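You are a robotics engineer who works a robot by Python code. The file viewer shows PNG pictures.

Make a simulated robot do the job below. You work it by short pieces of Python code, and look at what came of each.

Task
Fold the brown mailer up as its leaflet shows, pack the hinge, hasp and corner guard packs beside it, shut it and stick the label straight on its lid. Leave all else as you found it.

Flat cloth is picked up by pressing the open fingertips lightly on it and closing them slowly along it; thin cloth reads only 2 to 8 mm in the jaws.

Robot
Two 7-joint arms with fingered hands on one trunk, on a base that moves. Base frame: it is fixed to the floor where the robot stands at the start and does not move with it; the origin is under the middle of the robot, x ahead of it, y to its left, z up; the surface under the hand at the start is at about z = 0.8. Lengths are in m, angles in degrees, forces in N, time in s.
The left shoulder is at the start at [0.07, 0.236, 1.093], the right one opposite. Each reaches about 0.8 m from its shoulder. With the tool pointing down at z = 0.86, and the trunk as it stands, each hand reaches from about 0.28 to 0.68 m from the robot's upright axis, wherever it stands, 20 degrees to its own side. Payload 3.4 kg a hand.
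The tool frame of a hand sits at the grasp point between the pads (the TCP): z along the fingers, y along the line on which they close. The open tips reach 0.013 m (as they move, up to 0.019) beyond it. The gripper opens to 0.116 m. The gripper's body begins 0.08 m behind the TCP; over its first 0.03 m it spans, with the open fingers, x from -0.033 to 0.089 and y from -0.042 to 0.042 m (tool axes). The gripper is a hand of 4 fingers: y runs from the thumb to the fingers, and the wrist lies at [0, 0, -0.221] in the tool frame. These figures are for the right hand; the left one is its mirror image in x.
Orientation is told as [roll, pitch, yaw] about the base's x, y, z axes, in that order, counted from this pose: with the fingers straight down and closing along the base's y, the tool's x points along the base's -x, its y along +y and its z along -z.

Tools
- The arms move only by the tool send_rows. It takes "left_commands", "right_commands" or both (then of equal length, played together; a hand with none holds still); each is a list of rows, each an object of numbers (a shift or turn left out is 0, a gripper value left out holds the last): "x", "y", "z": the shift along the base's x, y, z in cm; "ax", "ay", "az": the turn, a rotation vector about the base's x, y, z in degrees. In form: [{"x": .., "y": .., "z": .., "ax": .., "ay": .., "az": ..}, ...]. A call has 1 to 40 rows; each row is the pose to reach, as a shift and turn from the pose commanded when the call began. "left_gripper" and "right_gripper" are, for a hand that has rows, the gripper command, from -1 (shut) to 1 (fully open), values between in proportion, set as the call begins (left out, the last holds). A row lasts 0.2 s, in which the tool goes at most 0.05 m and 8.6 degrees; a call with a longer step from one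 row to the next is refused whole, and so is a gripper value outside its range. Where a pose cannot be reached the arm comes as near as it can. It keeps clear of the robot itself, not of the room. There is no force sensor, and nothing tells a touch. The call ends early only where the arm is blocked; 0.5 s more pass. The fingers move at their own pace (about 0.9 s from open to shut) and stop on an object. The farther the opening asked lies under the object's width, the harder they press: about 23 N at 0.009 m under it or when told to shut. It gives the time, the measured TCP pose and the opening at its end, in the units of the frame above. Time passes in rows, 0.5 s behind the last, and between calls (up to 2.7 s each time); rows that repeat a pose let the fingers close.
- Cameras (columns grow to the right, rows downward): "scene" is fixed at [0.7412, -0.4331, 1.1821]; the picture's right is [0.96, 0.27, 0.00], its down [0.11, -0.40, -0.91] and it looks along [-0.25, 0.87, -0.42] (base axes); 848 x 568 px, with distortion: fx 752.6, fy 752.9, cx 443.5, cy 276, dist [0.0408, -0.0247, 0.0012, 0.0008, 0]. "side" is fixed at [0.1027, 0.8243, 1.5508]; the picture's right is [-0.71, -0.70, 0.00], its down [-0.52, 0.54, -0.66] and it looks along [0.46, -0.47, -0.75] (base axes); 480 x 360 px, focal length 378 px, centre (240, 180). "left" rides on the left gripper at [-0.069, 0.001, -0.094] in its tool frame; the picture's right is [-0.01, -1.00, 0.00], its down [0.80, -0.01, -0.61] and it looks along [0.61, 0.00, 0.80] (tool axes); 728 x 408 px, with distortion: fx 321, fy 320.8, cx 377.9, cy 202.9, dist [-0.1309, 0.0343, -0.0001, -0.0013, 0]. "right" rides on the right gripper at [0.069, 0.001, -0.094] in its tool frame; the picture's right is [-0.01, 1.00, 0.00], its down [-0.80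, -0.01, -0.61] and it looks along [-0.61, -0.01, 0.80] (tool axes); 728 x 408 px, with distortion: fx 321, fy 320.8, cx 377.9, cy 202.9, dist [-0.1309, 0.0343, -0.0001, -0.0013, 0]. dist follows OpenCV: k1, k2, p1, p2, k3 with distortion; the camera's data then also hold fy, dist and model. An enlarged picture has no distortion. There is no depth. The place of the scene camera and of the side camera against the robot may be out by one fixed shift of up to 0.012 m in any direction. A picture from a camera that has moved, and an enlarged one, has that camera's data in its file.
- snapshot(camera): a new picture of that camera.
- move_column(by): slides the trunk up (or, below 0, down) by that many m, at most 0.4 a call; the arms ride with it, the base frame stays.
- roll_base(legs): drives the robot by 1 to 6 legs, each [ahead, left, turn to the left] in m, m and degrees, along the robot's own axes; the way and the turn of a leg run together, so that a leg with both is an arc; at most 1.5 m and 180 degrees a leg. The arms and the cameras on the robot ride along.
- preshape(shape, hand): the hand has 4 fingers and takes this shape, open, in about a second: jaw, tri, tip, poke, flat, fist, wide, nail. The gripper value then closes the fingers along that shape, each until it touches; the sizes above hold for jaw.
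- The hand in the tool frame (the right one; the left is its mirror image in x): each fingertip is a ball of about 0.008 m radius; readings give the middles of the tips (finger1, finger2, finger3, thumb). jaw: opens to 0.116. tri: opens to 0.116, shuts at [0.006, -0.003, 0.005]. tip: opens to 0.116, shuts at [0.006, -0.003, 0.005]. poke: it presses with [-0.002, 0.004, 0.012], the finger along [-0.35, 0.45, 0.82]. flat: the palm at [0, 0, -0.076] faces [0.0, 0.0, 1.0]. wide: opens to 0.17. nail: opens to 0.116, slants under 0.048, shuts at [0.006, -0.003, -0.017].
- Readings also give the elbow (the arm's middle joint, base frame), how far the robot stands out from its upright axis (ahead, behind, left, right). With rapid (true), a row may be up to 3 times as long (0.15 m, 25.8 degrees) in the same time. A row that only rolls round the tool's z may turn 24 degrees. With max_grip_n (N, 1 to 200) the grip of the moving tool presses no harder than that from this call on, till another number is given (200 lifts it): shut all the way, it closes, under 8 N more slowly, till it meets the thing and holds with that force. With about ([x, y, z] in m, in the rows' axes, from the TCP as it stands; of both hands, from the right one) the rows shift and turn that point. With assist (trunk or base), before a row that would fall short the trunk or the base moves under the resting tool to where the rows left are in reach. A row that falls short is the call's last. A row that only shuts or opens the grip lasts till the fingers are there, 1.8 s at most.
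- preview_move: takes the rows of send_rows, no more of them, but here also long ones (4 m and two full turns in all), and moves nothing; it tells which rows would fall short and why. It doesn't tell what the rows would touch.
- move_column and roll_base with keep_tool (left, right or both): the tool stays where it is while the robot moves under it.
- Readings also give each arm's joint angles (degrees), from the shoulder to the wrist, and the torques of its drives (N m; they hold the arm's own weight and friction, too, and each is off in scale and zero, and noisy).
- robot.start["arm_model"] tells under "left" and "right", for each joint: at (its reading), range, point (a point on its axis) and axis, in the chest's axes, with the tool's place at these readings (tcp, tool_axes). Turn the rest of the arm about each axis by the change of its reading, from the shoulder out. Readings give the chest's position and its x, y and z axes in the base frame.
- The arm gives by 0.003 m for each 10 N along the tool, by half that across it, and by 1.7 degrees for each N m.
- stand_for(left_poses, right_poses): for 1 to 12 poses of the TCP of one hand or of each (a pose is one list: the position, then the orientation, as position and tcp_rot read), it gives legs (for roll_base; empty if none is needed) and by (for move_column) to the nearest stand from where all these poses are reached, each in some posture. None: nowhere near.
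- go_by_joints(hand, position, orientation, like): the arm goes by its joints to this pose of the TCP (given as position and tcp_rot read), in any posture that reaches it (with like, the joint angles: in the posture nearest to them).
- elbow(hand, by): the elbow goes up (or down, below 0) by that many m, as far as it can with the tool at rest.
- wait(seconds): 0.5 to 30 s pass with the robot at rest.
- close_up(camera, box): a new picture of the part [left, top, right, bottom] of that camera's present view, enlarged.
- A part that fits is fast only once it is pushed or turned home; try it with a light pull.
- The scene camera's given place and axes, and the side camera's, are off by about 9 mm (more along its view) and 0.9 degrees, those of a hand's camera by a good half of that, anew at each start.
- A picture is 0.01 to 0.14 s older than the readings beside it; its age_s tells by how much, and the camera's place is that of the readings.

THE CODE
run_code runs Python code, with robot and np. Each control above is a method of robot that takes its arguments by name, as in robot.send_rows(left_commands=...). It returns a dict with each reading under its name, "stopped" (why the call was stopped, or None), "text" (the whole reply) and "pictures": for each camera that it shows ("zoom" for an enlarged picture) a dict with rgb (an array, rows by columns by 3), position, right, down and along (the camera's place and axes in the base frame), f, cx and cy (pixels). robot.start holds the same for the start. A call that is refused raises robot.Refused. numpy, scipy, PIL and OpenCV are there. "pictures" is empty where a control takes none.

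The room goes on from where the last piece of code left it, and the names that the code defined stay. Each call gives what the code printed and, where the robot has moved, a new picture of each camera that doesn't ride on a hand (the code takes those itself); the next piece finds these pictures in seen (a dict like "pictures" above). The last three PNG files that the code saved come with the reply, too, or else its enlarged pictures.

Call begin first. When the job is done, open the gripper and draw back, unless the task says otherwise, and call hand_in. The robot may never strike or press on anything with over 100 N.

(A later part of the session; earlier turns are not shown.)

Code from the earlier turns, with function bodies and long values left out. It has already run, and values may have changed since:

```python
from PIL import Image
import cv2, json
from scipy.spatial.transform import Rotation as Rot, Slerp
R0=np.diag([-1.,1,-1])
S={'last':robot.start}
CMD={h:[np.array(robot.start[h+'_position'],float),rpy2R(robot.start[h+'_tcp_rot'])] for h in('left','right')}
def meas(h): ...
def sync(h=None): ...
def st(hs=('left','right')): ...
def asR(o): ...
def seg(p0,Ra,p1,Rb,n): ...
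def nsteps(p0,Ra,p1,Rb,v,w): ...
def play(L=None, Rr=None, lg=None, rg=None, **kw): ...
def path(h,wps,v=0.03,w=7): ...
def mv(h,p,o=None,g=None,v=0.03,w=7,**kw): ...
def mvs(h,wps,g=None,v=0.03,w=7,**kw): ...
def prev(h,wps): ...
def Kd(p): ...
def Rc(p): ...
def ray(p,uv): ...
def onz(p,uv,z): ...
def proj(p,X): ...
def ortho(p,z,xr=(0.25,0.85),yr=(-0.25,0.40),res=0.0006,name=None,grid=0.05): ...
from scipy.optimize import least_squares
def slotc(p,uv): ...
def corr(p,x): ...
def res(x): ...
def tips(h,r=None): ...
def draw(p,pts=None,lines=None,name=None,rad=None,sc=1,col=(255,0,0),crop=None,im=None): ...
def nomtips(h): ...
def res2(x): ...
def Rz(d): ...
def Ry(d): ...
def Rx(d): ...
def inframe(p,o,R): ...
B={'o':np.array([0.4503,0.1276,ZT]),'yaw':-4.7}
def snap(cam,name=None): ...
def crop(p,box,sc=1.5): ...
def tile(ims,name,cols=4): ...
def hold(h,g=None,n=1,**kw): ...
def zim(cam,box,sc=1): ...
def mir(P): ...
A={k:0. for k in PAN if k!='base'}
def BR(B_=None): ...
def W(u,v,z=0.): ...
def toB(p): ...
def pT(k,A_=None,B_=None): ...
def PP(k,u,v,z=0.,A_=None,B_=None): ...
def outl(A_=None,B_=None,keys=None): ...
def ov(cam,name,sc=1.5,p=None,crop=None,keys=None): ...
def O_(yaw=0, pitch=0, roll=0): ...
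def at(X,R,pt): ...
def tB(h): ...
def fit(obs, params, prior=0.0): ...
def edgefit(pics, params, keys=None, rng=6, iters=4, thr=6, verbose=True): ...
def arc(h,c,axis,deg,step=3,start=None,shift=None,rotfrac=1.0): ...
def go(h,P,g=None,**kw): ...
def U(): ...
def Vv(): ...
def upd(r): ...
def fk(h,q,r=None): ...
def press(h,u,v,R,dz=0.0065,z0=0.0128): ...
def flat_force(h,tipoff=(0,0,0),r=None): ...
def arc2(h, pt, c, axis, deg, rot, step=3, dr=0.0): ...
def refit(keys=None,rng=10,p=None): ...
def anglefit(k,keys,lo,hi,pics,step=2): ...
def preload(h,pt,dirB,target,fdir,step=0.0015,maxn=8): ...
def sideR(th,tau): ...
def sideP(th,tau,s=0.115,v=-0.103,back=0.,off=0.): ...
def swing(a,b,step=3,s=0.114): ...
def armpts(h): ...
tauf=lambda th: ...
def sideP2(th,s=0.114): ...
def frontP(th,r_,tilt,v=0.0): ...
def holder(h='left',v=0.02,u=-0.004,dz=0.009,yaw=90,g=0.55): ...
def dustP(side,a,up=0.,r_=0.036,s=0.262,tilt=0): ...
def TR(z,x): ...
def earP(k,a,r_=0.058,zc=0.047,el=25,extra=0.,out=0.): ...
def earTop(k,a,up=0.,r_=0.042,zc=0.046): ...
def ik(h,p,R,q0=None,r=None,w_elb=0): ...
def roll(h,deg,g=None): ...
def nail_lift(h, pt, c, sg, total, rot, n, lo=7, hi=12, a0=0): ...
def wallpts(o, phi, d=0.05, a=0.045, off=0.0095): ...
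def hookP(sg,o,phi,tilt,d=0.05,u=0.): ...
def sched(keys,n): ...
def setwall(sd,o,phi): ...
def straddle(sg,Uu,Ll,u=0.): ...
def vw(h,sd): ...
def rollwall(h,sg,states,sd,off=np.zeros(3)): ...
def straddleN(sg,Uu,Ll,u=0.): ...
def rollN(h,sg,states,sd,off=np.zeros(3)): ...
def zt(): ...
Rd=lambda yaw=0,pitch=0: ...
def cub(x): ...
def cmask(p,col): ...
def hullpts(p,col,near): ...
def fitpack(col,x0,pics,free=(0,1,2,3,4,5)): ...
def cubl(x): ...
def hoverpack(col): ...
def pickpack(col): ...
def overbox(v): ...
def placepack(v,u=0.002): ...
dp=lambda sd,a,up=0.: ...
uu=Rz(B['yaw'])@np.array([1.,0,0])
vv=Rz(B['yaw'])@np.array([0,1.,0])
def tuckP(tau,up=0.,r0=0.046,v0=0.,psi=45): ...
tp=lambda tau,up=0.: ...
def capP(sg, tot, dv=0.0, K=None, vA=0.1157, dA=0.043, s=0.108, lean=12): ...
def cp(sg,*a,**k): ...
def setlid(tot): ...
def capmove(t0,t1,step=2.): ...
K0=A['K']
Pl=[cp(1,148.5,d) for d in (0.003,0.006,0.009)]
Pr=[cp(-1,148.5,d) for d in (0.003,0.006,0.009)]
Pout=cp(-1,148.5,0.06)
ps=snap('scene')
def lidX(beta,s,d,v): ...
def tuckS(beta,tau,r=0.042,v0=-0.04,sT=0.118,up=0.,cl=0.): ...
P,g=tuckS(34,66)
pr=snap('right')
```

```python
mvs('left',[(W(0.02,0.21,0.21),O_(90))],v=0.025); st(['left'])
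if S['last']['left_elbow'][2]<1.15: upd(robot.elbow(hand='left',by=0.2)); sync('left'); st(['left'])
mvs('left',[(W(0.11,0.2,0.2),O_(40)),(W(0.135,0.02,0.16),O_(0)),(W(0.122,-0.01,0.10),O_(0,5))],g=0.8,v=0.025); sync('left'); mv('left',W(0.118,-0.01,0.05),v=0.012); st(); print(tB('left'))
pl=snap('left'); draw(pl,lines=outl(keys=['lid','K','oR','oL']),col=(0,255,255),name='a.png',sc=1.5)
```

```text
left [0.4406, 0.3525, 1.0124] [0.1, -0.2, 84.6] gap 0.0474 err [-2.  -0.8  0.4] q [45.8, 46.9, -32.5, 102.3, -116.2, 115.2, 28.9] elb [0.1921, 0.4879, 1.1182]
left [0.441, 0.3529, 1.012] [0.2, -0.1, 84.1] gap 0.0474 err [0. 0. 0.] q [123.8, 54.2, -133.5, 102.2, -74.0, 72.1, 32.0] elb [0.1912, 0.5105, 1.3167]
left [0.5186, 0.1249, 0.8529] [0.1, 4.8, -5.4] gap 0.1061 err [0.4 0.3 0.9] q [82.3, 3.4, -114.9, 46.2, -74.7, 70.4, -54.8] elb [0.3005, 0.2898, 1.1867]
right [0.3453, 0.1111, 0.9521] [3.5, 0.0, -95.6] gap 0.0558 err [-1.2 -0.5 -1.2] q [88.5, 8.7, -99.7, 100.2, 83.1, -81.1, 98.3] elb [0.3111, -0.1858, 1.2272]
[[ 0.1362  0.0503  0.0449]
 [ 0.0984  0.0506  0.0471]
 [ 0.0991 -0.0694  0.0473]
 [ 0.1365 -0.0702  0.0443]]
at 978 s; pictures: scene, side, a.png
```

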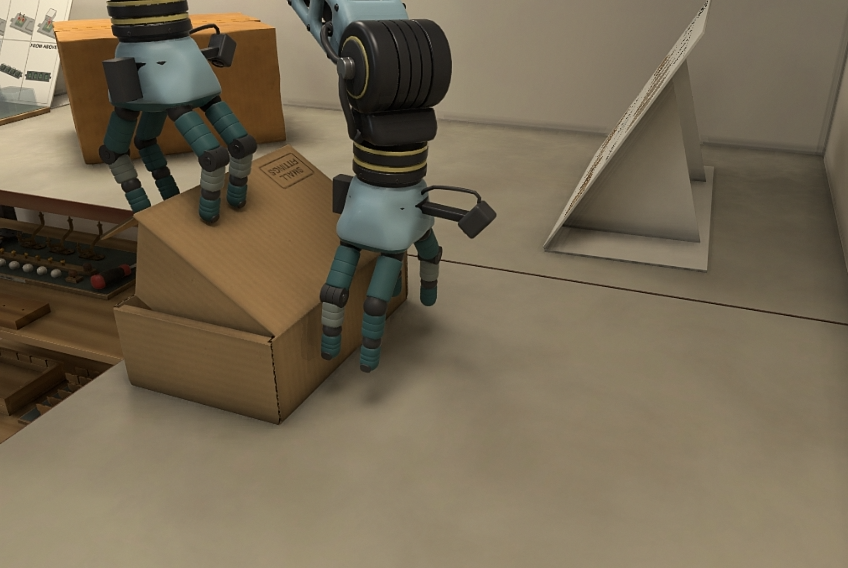

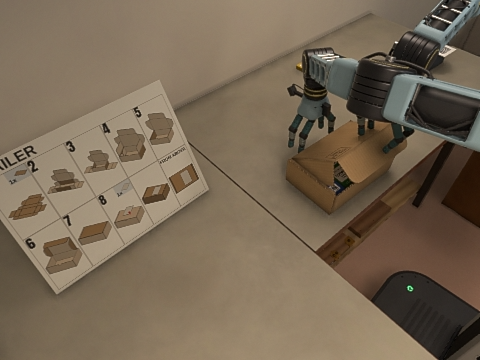

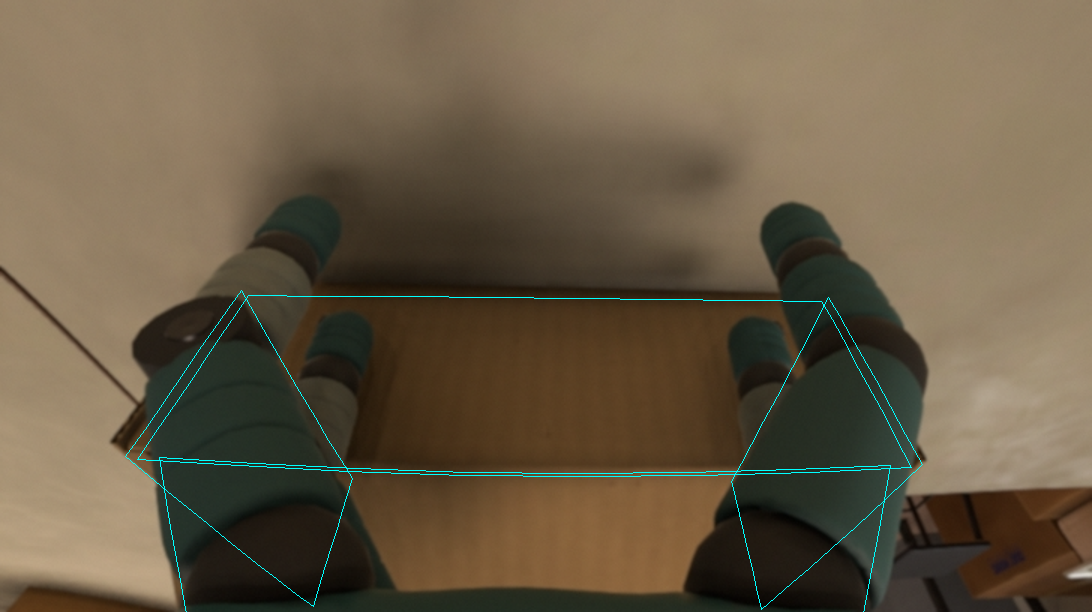

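```python
mv('left',W(0.1075,-0.01,0.05),v=0.003); print(tB('left')[1:3],flat_force('left'))
def tstep(b,t,**k):
    P,g=tuckS(b,t,**k); r=mvs('right',[P],g=g,v=0.004,w=3); A['lid']=90-b; A['T']=t
    print(b,t,'g',round(g,2),r['right_finger_gap'],flat_force('right'),flat_force('left'),np.round(tB('right')[[0,3]][:,[0,2]].ravel(),4))
for b,t in((34,74),(33.5,82),(33,90),(32.5,98),(32,104),(31.5,110)): tstep(b,t)
ps=snap('scene'); draw(ps,lines=outl(keys=['lid','oR','T','F']),col=(0,255,255),sc=4,name='a.png',crop=(70,170,290,380))
pr=snap('right'); tile([draw(pr,lines=outl(keys=['lid','T','F','oR']),col=(0,255,255)),crop(pr,(0,0,728,408),1)],'b.png',2)
zim('side',(310,135,410,210)).save('c.png')
```

```text
[[ 0.0879  0.0524  0.0475]
 [ 0.0885 -0.0676  0.0477]] [ 0.5 -0.1 -0. ]
34 74 g -0.07 0.0437 [0.5 0.  0.1] [ 0.1 -0.1 -0. ] [-0.0219  0.1489 -0.0812  0.1394]
33.5 82 g -0.11 0.0508 [-0.2 -0.  -0. ] [ 0.5 -0.2 -0. ] [-0.0192  0.1484 -0.0822  0.1326]
33 90 g -0.15 0.0495 [1.6 0.1 0.5] [ 0.3  0.  -0. ] [-0.0191  0.1468 -0.0795  0.1255]
32.5 98 g -0.2 0.04 [1.9 1.1 0.8] [-2.4 -0.7  0.2] [-0.0242  0.1432 -0.0724  0.1222]
32 104 g -0.24 0.0447 [2.1 0.2 1.1] [-2.6 -0.8  0.2] [-0.0214  0.1436 -0.0717  0.1172]
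31.5 110 g -0.28 0.0372 [1.9 1.3 1.2] [-2.9 -1.   0.2] [-0.0258  0.1394 -0.0673  0.1132]
at 985 s; pictures: scene, side, a.png, b.png, c.png
```

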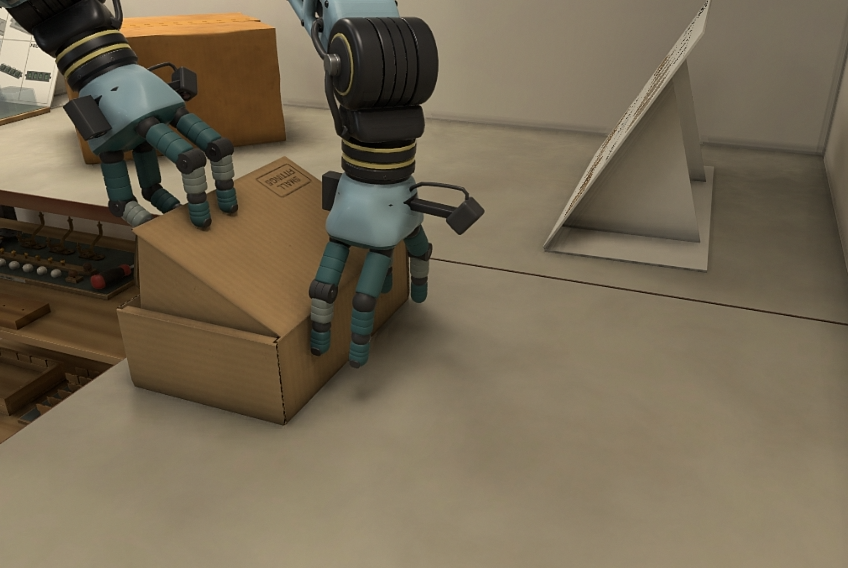

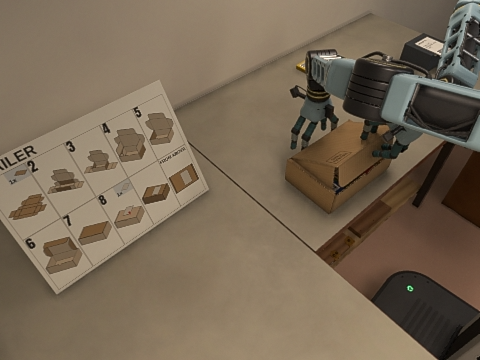

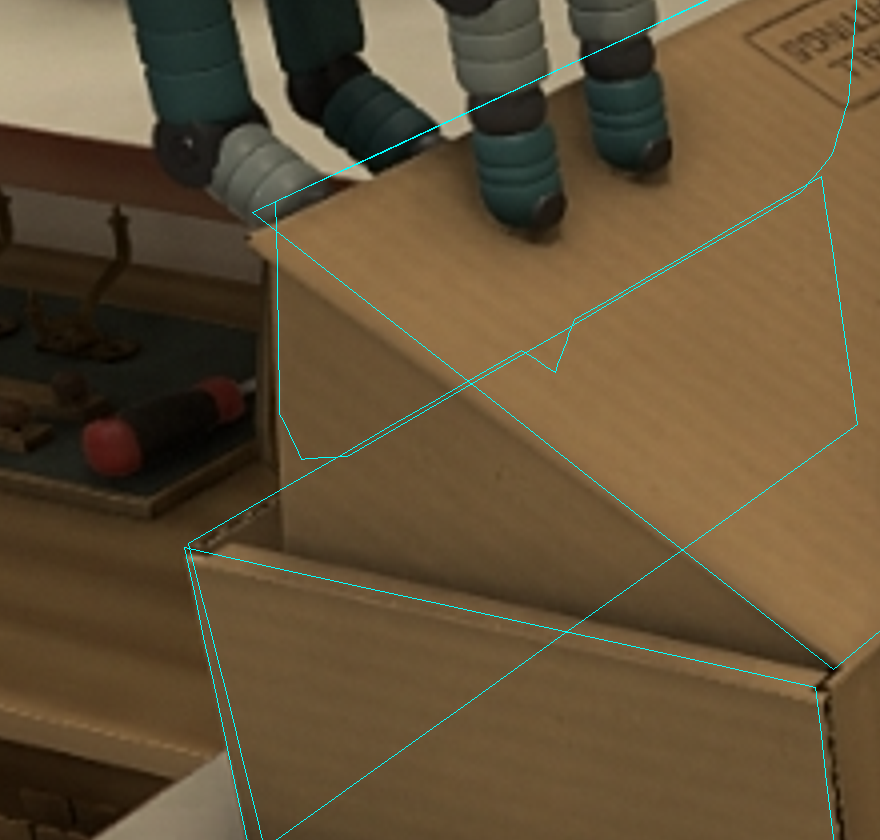

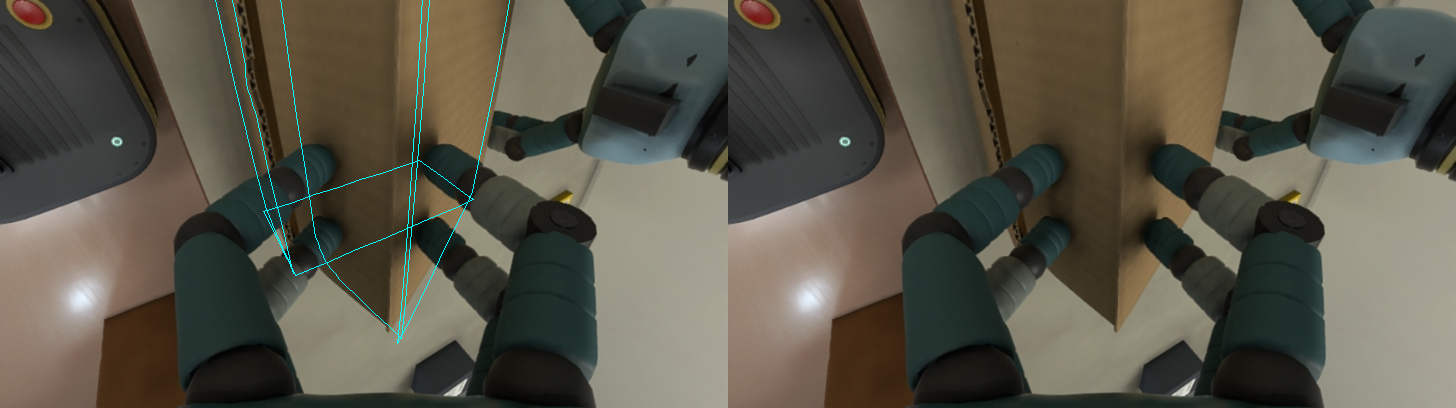

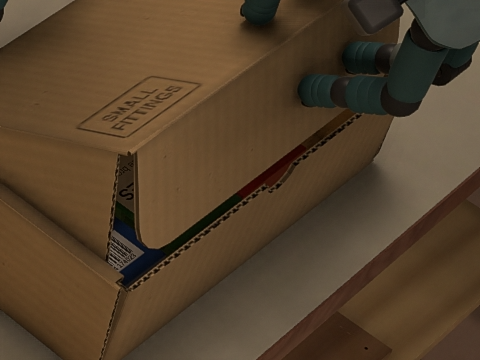

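```python
ims=[]
for b in (28,25,22.5):
    P,g=tuckS(b,110); r=mvs('right',[P],v=0.003,w=2); print(b,r['right_finger_gap'],flat_force('right'),flat_force('left'),np.round(tB('right')[[0,3]][:,[0,2]].ravel(),4))
    ims.append(zim('side',(310,135,410,210)))
A['lid']=70; tile(ims,'a.png',3); snap('right','b.png')
```

```text
28 0.0402 [ 1.5 -0.9  1.1] [-2.5 -0.6  0.2] [-0.0293  0.134  -0.0711  0.1044]
25 0.0405 [ 1.8 -0.4  1.5] [-2.6 -0.5  0.2] [-0.0316  0.1297 -0.0728  0.0972]
22.5 0.0405 [ 1.7 -0.1  1.5] [-2.3 -0.3  0.2] [-0.0347  0.1256 -0.0746  0.0915]
at 989 s; pictures: scene, side, a.png, b.png
```

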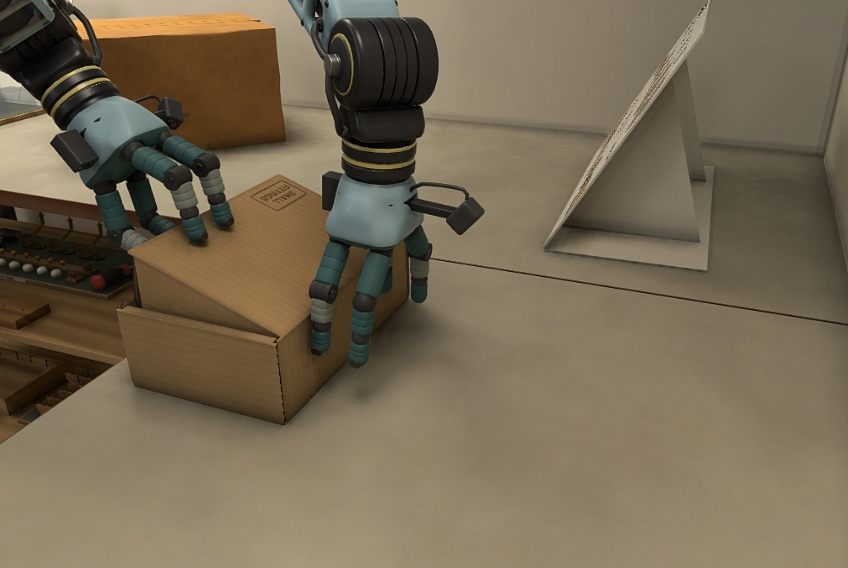

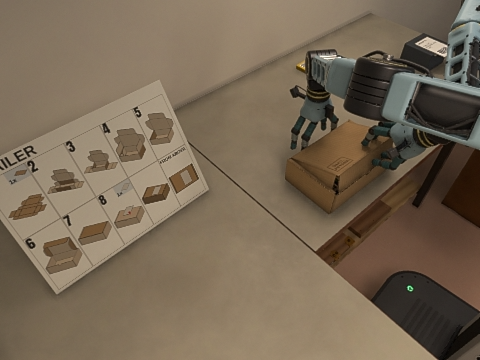

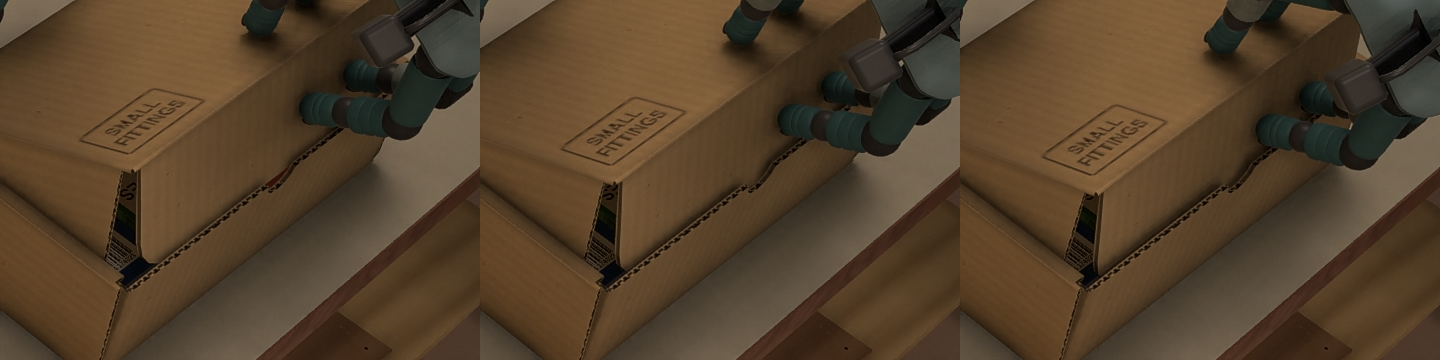

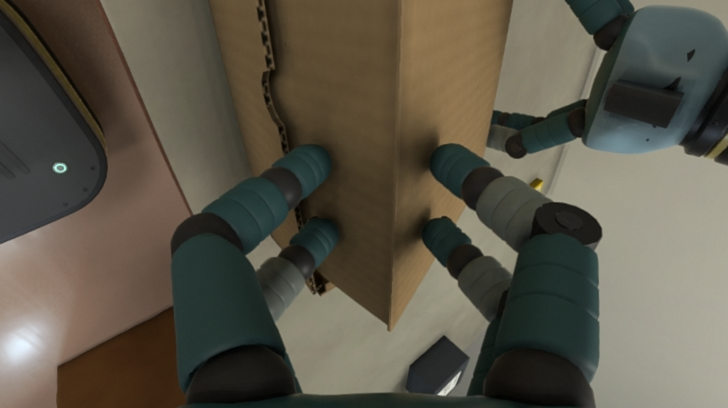

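```python
tt=np.array(S['last']['right_fingertips']); ptT=np.array([0,tt[:2,1].mean(),0.005]); print(ptT)
X0=CMD['right'][0]+CMD['right'][1]@ptT; print(toB(X0))
Rv=O_(-90,-4); R0_=CMD['right'][1]
Ps=[(X0-Rr_@ptT,Rr_) for _,Rr_ in seg(CMD['right'][0],R0_,CMD['right'][0],Rv,10)]; go('right',Ps); print(np.round(tB('right'),4),flat_force('right'))
ims=[zim('side',(290,125,410,215))]
def lidpress(b,s=0.122):
    X=lidX(b,s,-0.0095,-0.04); r=mv('right',X-Rv@ptT,Rv,v=0.003); print(b,'tip',np.round(tB('right')[0],4),'give',np.round((meas('right')[0]-CMD['right'][0])*1000,1),flat_force('right'),r['right_joint torques'][:4])
for b in (17,12,7): lidpress(b)
ims.append(zim('side',(290,125,410,215)))
for b in (3.5,1): lidpress(b)
ims.append(zim('side',(290,125,410,215))); tile(ims,'a.png',3); snap('right','b.png')
```

```text
[0.     0.0238 0.005 ]
[-0.0322 -0.04    0.1252]
[[-0.0258 -0.02    0.1242]
 [-0.0262 -0.0577  0.1255]
 [-0.0837 -0.0582  0.1206]
 [-0.084  -0.0221  0.1199]] [0.  0.4 0. ]
17 tip [-0.0293 -0.0212  0.1209] give [ 1.4  0.1 -0.1] [-1.3 -0.2 -0.1] [12.84, -1.21, 4.97, 1.57]
12 tip [-0.0336 -0.0199  0.1086] give [ 1.8 -0.1 -2.1] [-1.  -0.8 -0.1] [12.16, -0.6, 4.34, 1.54]
7 tip [-0.0372 -0.0208  0.0993] give [ 0.7 -0.8 -1. ] [-0.7  1.5 -0. ] [13.17, -0.83, 5.08, 1.76]
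3.5 tip [-0.0386 -0.0195  0.0928] give [ 0.7  0.5 -0.2] [-0.2 -0.4 -0. ] [12.84, 0.12, 5.02, 1.27]
1 tip [-0.0386 -0.0202  0.0878] give [ 1.3 -0.3  0.1] [0.2 0.4 0. ] [12.66, -1.89, 4.89, 0.53]
at 998 s; pictures: scene, side, a.png, b.png
```

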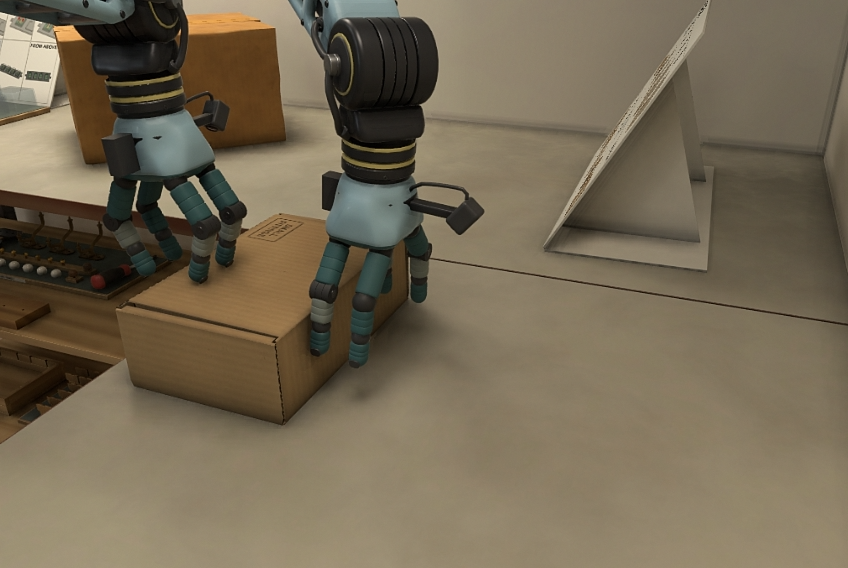

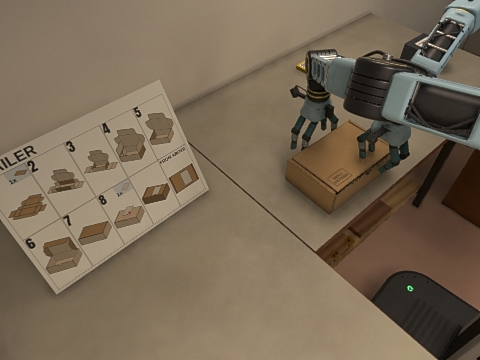

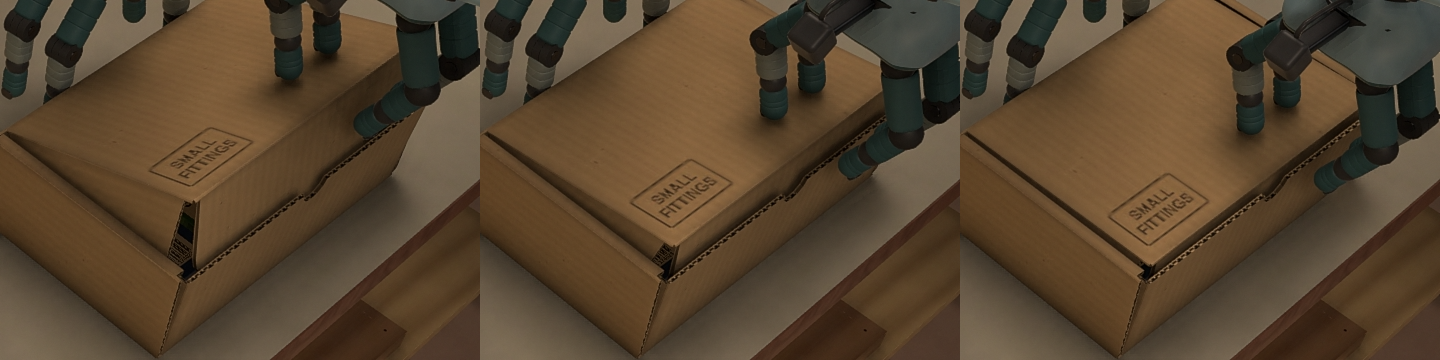

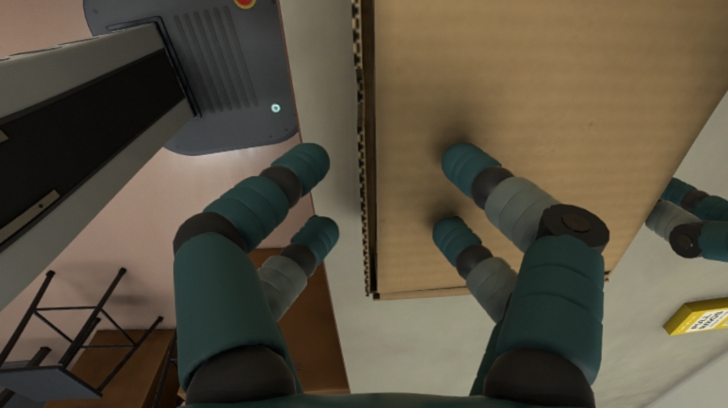

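```python
ims=[]
for b in (-0.5,-2,-3.5,-5):
    lidpress(b)
    if (meas('right')[0]-CMD['right'][0])[2]>0.0035: break
ims.append(zim('side',(290,125,410,215))); s1=zim('scene',(100,200,420,430))
mv('right',CMD['right'][0]+[0,0,0.015],v=0.002); mv('right',CMD['right'][0]+[0,0,0.06],v=0.015); upd(robot.wait(seconds=2))
ims.append(zim('side',(290,125,410,215))); s2=zim('scene',(100,200,420,430)); tile(ims,'a.png',2); tile([s1,s2],'b.png',2)
```

```text
-0.5 tip [-0.0403 -0.02    0.0836] give [-0.1  0.  -0.9] [-0.8 -0.1 -0.1] [12.82, -1.49, 5.1, 1.97]
-2 tip [-0.0404 -0.0204  0.0822] give [-0.1 -0.4  0.8] [-1.6  0.2 -0.1] [11.97, -0.45, 4.29, 1.66]
-3.5 tip [-0.0399 -0.0205  0.082 ] give [ 0.5 -0.5  3.7] [-2.4 -0.2 -0.2] [9.33, 0.15, 1.48, 1.77]
at 1006 s; pictures: scene, side, a.png, b.png
```

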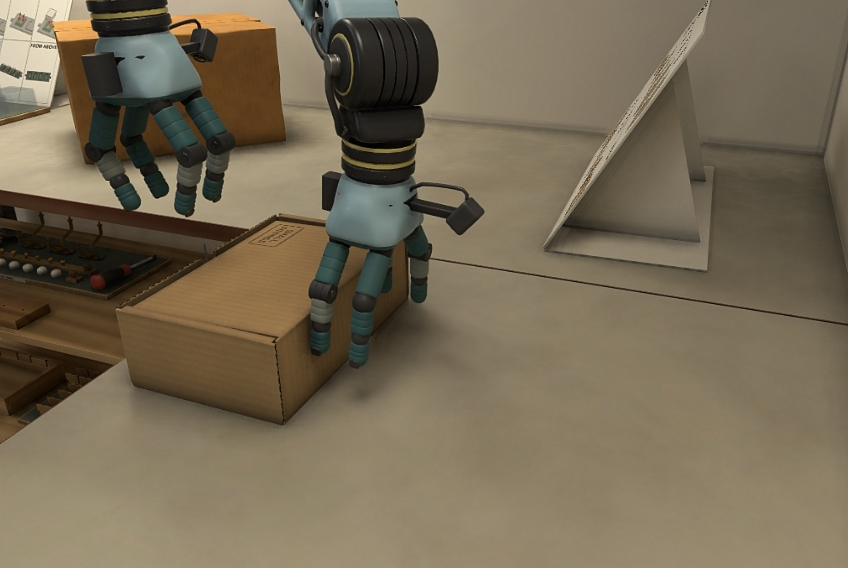

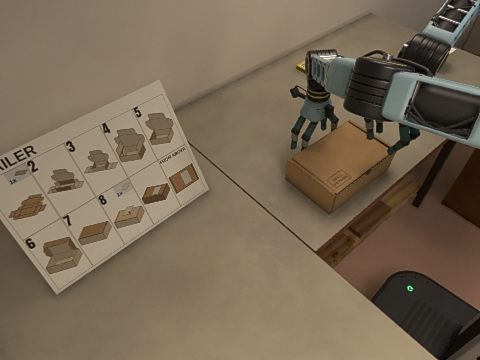

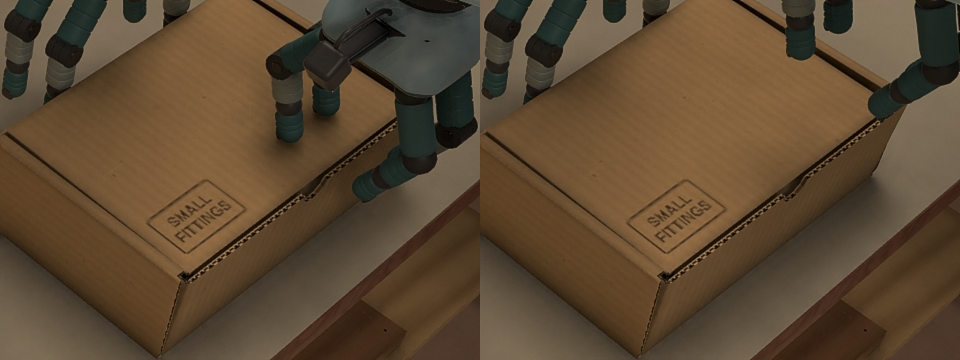

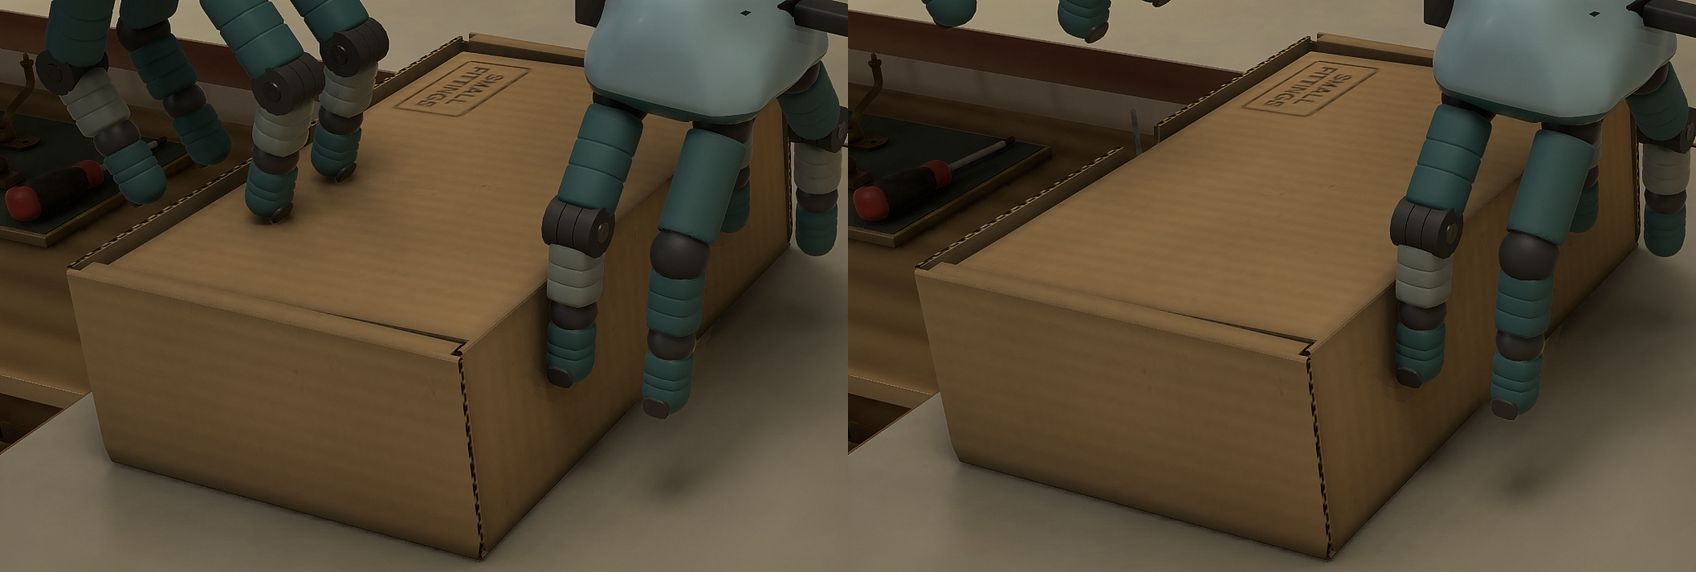

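```python
A.update(K=90,lid=91.3,T=90,dL=90,dR=90)
mv('left',W(0.12,-0.01,0.05),v=0.004); mv('left',W(0.125,-0.01,0.14),v=0.02); sync()
play(L=path('left',[(W(0.08,0.15,0.18),O_(60)),(W(-0.02,0.27,0.17),O_(120)),(np.array([0.42,0.47,0.99]),Rz(20)@Ry(-25)@Rz(180)@R0)],0.03),Rr=path('right',[(W(-0.06,-0.2,0.2),O_(-50)),(np.array([0.36,-0.35,1.0]),Rd(-10)),(np.array([0.40,-0.52,1.0]),Rd(-10))],0.03),rg=1); sync(); st()
pl=snap('left','a.png'); l1=snap('right','b.png'); zim('side',(90,150,210,240)).resize((1200,900),Image.LANCZOS).save('c.png')
```

```text
left [0.4202, 0.4742, 0.993] [-0.2, 25.1, -160.3] gap 0.1054 err [0. 0. 0.] q [110.0, 90.9, -119.6, 121.6, -116.4, 67.0, 146.5] elb [0.0598, 0.5683, 1.2365]
right [0.4009, -0.5208, 0.9996] [0.0, 0.1, -10.1] gap 0.1161 err [0. 0. 0.] q [92.0, 81.6, -96.3, 71.7, 91.7, -86.0, -89.7] elb [0.101, -0.4407, 1.2431]
at 1016 s; pictures: scene, side, a.png, b.png, c.png
```

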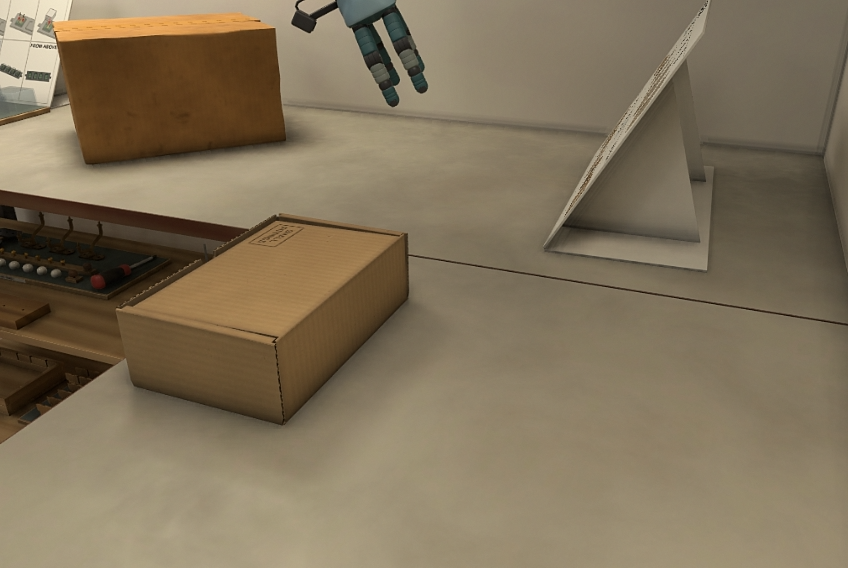

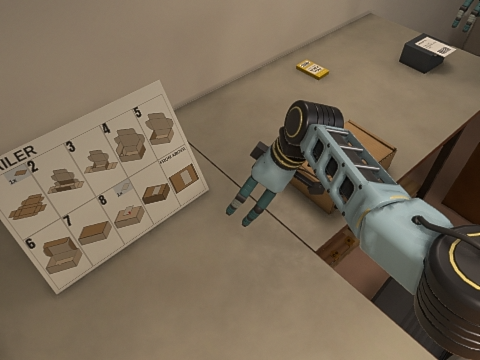

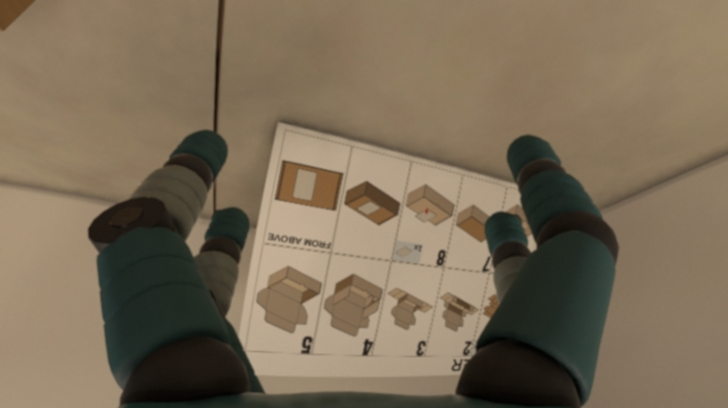

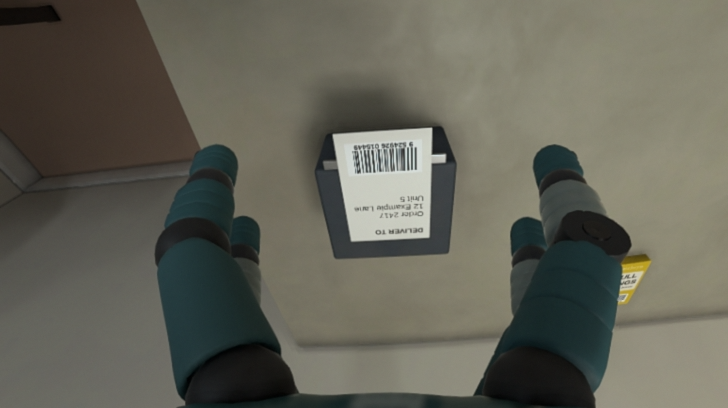

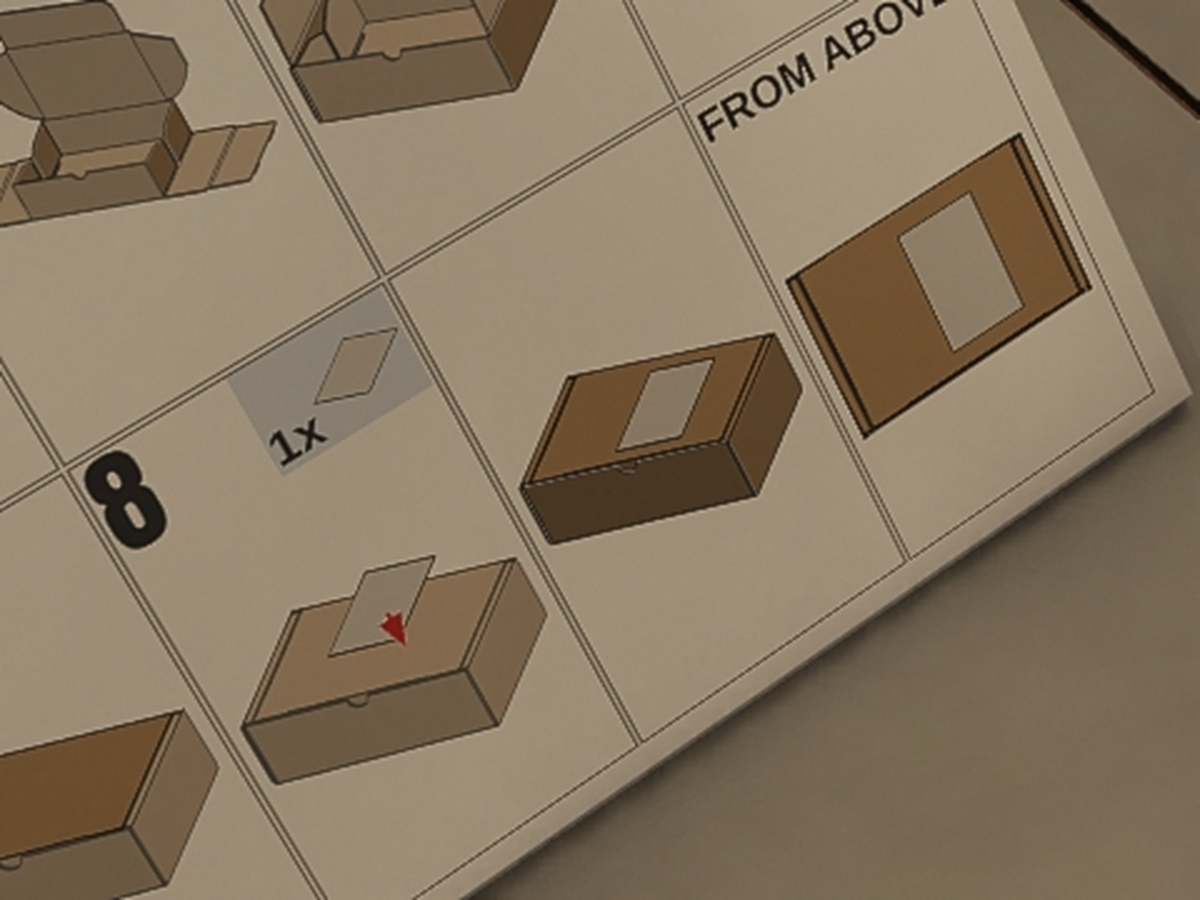

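```python
Hm=cv2.getPerspectiveTransform(np.float32([(787,279),(1020,133),(1091,289),(866,438)]),np.float32([(0.079,0.1235),(0.079,-0.1235),(-0.079,-0.1235),(-0.079,0.1235)]))
LT=cv2.perspectiveTransform(np.float32([[(898,237),(970,191),(1024,305),(955,352)]]),Hm)[0]; print(np.round(LT,4),LT.mean(0))
mvs('left',[(W(-0.06,0.27,0.17),O_(150))],v=0.03)
mv('right',np.array([0.44,-0.44,0.97]),Rz(-60)@R0,v=0.03); l2=snap('right','a.png'); st(['right'])
mv('right',np.array([0.37,-0.50,0.94]),Rz(-15)@Ry(-35)@R0,v=0.03); l3=snap('right','b.png'); st(['right'])
zim('side',(395,25,465,80)).resize((960,720),Image.LANCZOS).save('c.png')
```

```text
[[ 0.0582  0.019 ]
 [ 0.0586 -0.0584]
 [-0.0567 -0.0592]
 [-0.058   0.0174]] [ 0.0005 -0.0203]
right [0.4396, -0.4399, 0.9711] [-0.1, -0.1, -59.9] gap 0.1161 err [-0.4  0.1  1.1] q [86.8, 75.0, -95.0, 78.9, 90.6, -81.8, -26.1] elb [0.1337, -0.4328, 1.234]
right [0.3692, -0.4997, 0.9401] [-0.1, -35.0, -14.8] gap 0.1161 err [-0.8  0.3  0.1] q [81.6, 110.5, -105.5, 110.3, 68.5, -34.0, -63.9] elb [-0.0322, -0.4401, 1.2395]
at 1023 s; pictures: scene, side, a.png, b.png, c.png
```

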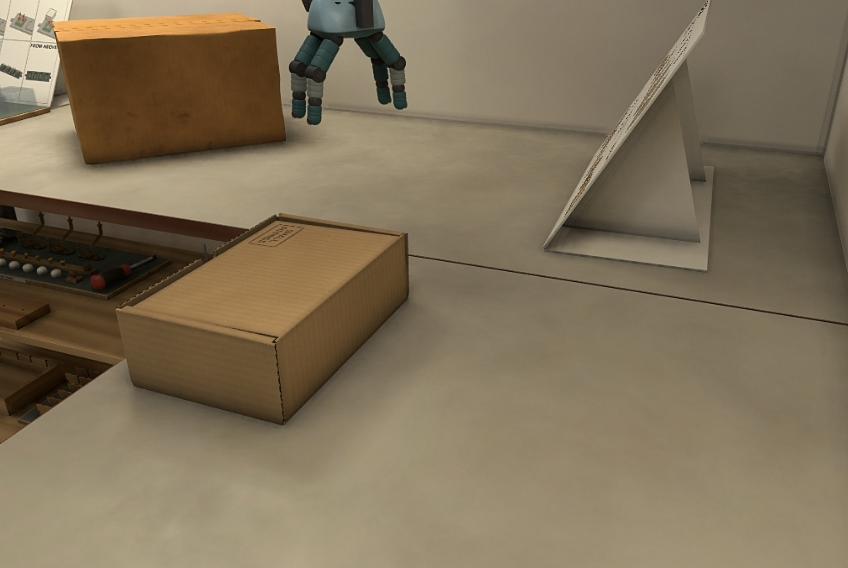

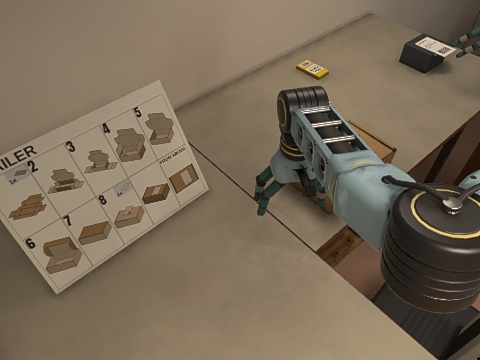

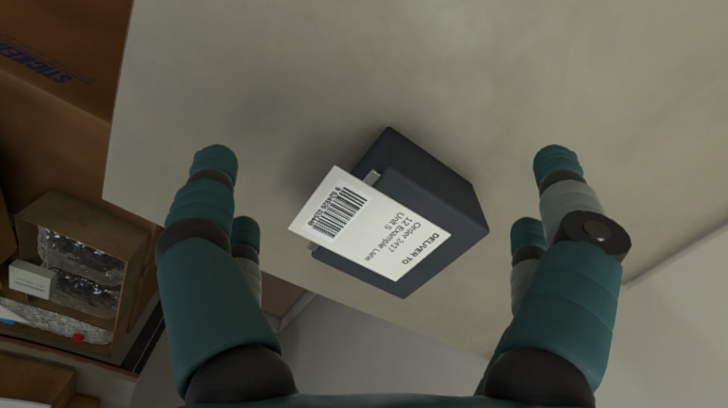

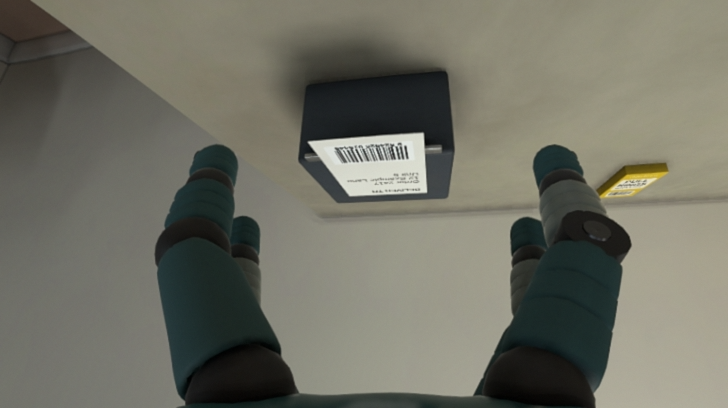

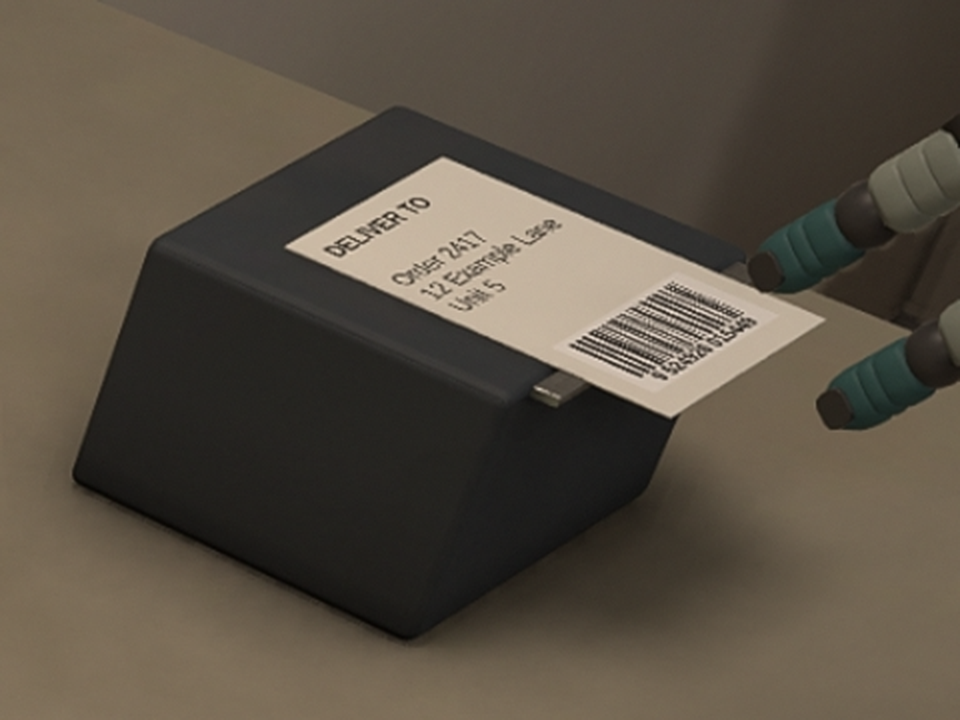

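```python
def labcorn(x):  # x,y,z,yaw,pitch,roll,L,W
    R=Rz(x[3])@Ry(x[4])@Rx(x[5]); return np.array([[sx*x[6]/2,sy*x[7]/2,0] for sx,sy in((-1,-1),(-1,1),(1,1),(1,-1))])@R.T+x[:3]
def labpts(p,near,thr=150):
    im=np.asarray(p['rgb']).astype(np.uint8); big=cv2.resize(im,None,fx=3,fy=3,interpolation=cv2.INTER_CUBIC); g=big[...,2].astype(int)
    m=(g>thr).astype(np.uint8); m=cv2.morphologyEx(m,cv2.MORPH_OPEN,np.ones((3,3),np.uint8)); n,lab,stt,cen=cv2.connectedComponentsWithStats(m); c=proj(p,near)[0]*3
    k=min([i for i in range(1,n) if stt[i,4]>3000],key=lambda i:np.linalg.norm(cen[i]-c))
    cs=max(cv2.findContours((lab==k).astype(np.uint8),cv2.RETR_EXTERNAL,cv2.CHAIN_APPROX_NONE)[0],key=len)[:,0].astype(float)
    return ((cs+0.5)/3-0.5)[::6]
def fitlab(x0,pics,free=range(8),thr=150):
    x0=np.array(x0,float); free=list(free); Cs=[labpts(p,x0[:3],thr) for p in pics]; sc=np.array([.001,.001,.001,1,1,1,.001,.001])[free]
    def X(d): x=x0.copy(); x[free]+=d*sc; return x
    def fr(d):
        r=[]; c=labcorn(X(d)); c=np.concatenate([np.linspace(c[i],c[(i+1)%4],6)[:-1] for i in range(4)])
        for p,cs in zip(pics,Cs):
            hl=proj(p,c).astype(np.float32); r+=[cv2.pointPolygonTest(hl,(float(a),float(b)),True)-0.2 for a,b in cs]
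        return np.array(r)
    J=lambda d:np.array([(fr(d+e*0.1)-fr(d-e*0.1))/0.2 for e in np.eye(len(d))]).T
    s=least_squares(fr,np.zeros(len(free)),loss='soft_l1',jac=J); s=least_squares(fr,s.x,loss='cauchy',f_scale=0.5,jac=J); x=X(s.x); print('label',np.round(x,4),'med',np.round(np.median(np.abs(s.fun)),2)); return x
LB=fitlab([0.51,-0.54,0.88,-12,0,0,0.11,0.075],[l1,l2,l3]); print(np.round(labcorn(LB),4))
def labl(x): c=labcorn(x); return [c[[0,1,2,3,0]]]
tile([draw(p,lines=labl(LB),col=(255,0,255),sc=2).crop((500,120,1050,620)) for p in(l1,l2,l3)],'a.png',3)
for nm,p,uv in(('bar L',l1,(324,165)),('bar R',l1,(446,158)),('bar l2',l2,(374,175))): print(nm,np.round(onz(p,uv,LB[2]-0.002),4) if True else '')
```

```text
label [ 0.4788 -0.5333  0.8744 -6.1255  0.136  -0.2983  0.1145  0.0757] med 0.23
[[ 0.4179 -0.5648  0.8747]
 [ 0.4259 -0.4895  0.8743]
 [ 0.5398 -0.5018  0.8741]
 [ 0.5317 -0.577   0.8745]]
bar L [[ 0.4442 -0.5793  0.8724]]
bar R [[ 0.4552 -0.4803  0.8724]]
bar l2 [[ 0.4554 -0.4834  0.8724]]
at 1023 s; pictures: a.png
```

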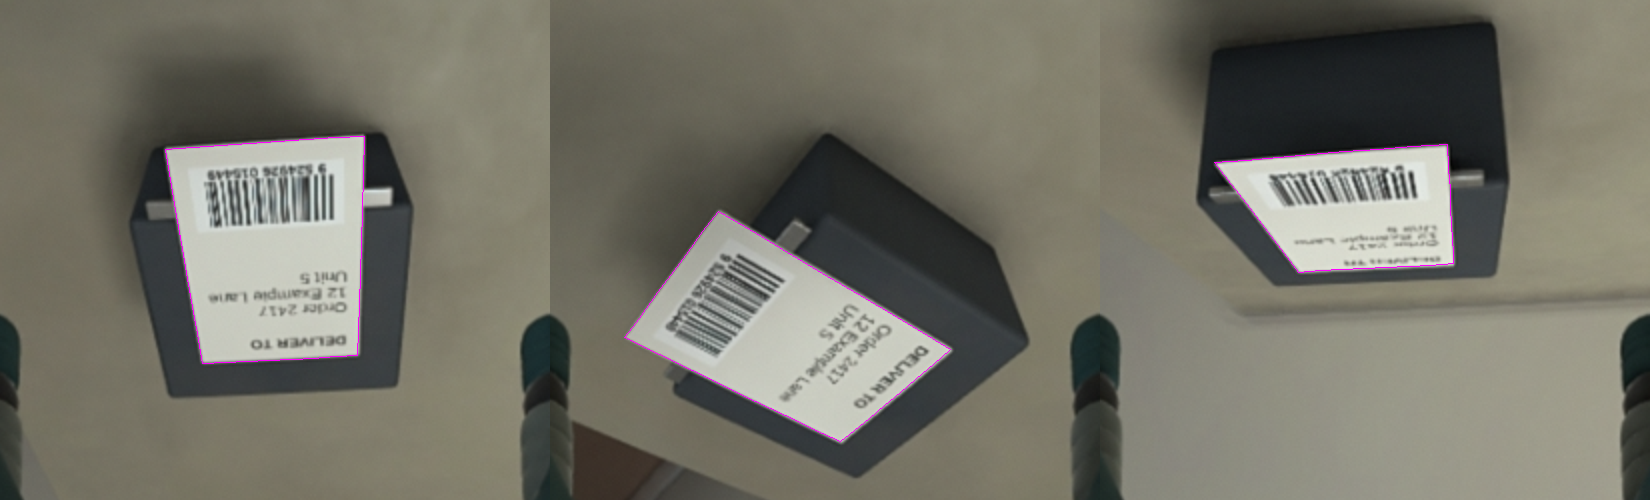

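```python
def labR(yaw,pitch): return Rz(yaw)@Ry(pitch)@np.array([[0,0,1.],[1,0,0],[0,1,0]])   # z ahead, y up, x left
def pickL(back=0.,pitch=7,dz=0.):
    d=Rz(LB[3])@np.array([1.,0,0]); R=labR(LB[3],pitch); G=LB[:3]-d*(LB[6]/2-0.0095)+[0,0,dz]
    return (G-R[:,2]*0.005-d*back,R)
def rpy(R): return list(np.round(Rot.from_matrix(R@R0.T).as_euler('xyz',degrees=True),2))
print(rpy(CMD['right'][1]),S['last']['right_tcp_rot'])
PLc=[(W(-0.045,-0.02,0.15),labR(B['yaw'],25)),(W(-0.05,-0.02,0.10),labR(B['yaw'],25)),(W(-0.12,-0.02,0.11),labR(B['yaw'],25))]
pose=lambda P:[float(a) for a in P[0]]+[float(a) for a in rpy(P[1])]
print(robot.stand_for(right_poses=[pose(pickL(0.06)),pose(pickL())])['text'])
print(robot.stand_for(right_poses=[pose(P) for P in PLc])['text'])
prev('right',[pickL(0.08,20,0.02),pickL(0.06),pickL(),pickL(0.02,20,0.08),(np.array([0.35,-0.2,1.0]),labR(0,20))]+PLc)
```

```text
[np.float64(-0.0), np.float64(-35.0), np.float64(-15.0)] [-0.1, -35.0, -14.8]
legs: []
by: -0.1
legs: []
by: 0.0
right hand would fall short: row 5, 6, 7 (row 5: joint 4 at its end (1 is at the shoulder); short by 0.082 m and 2.0 degrees; another posture of the arm reaches the last pose; with assist the robot looks for a place from which the rows are in reach)
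right fingertips at the last pose, as now bent (base frame): [[0.314, 0.156, 0.97], [0.31, 0.118, 0.97], [0.255, 0.123, 0.851], [0.258, 0.16, 0.85]]
at 1023 s; pictures: scene, side
```

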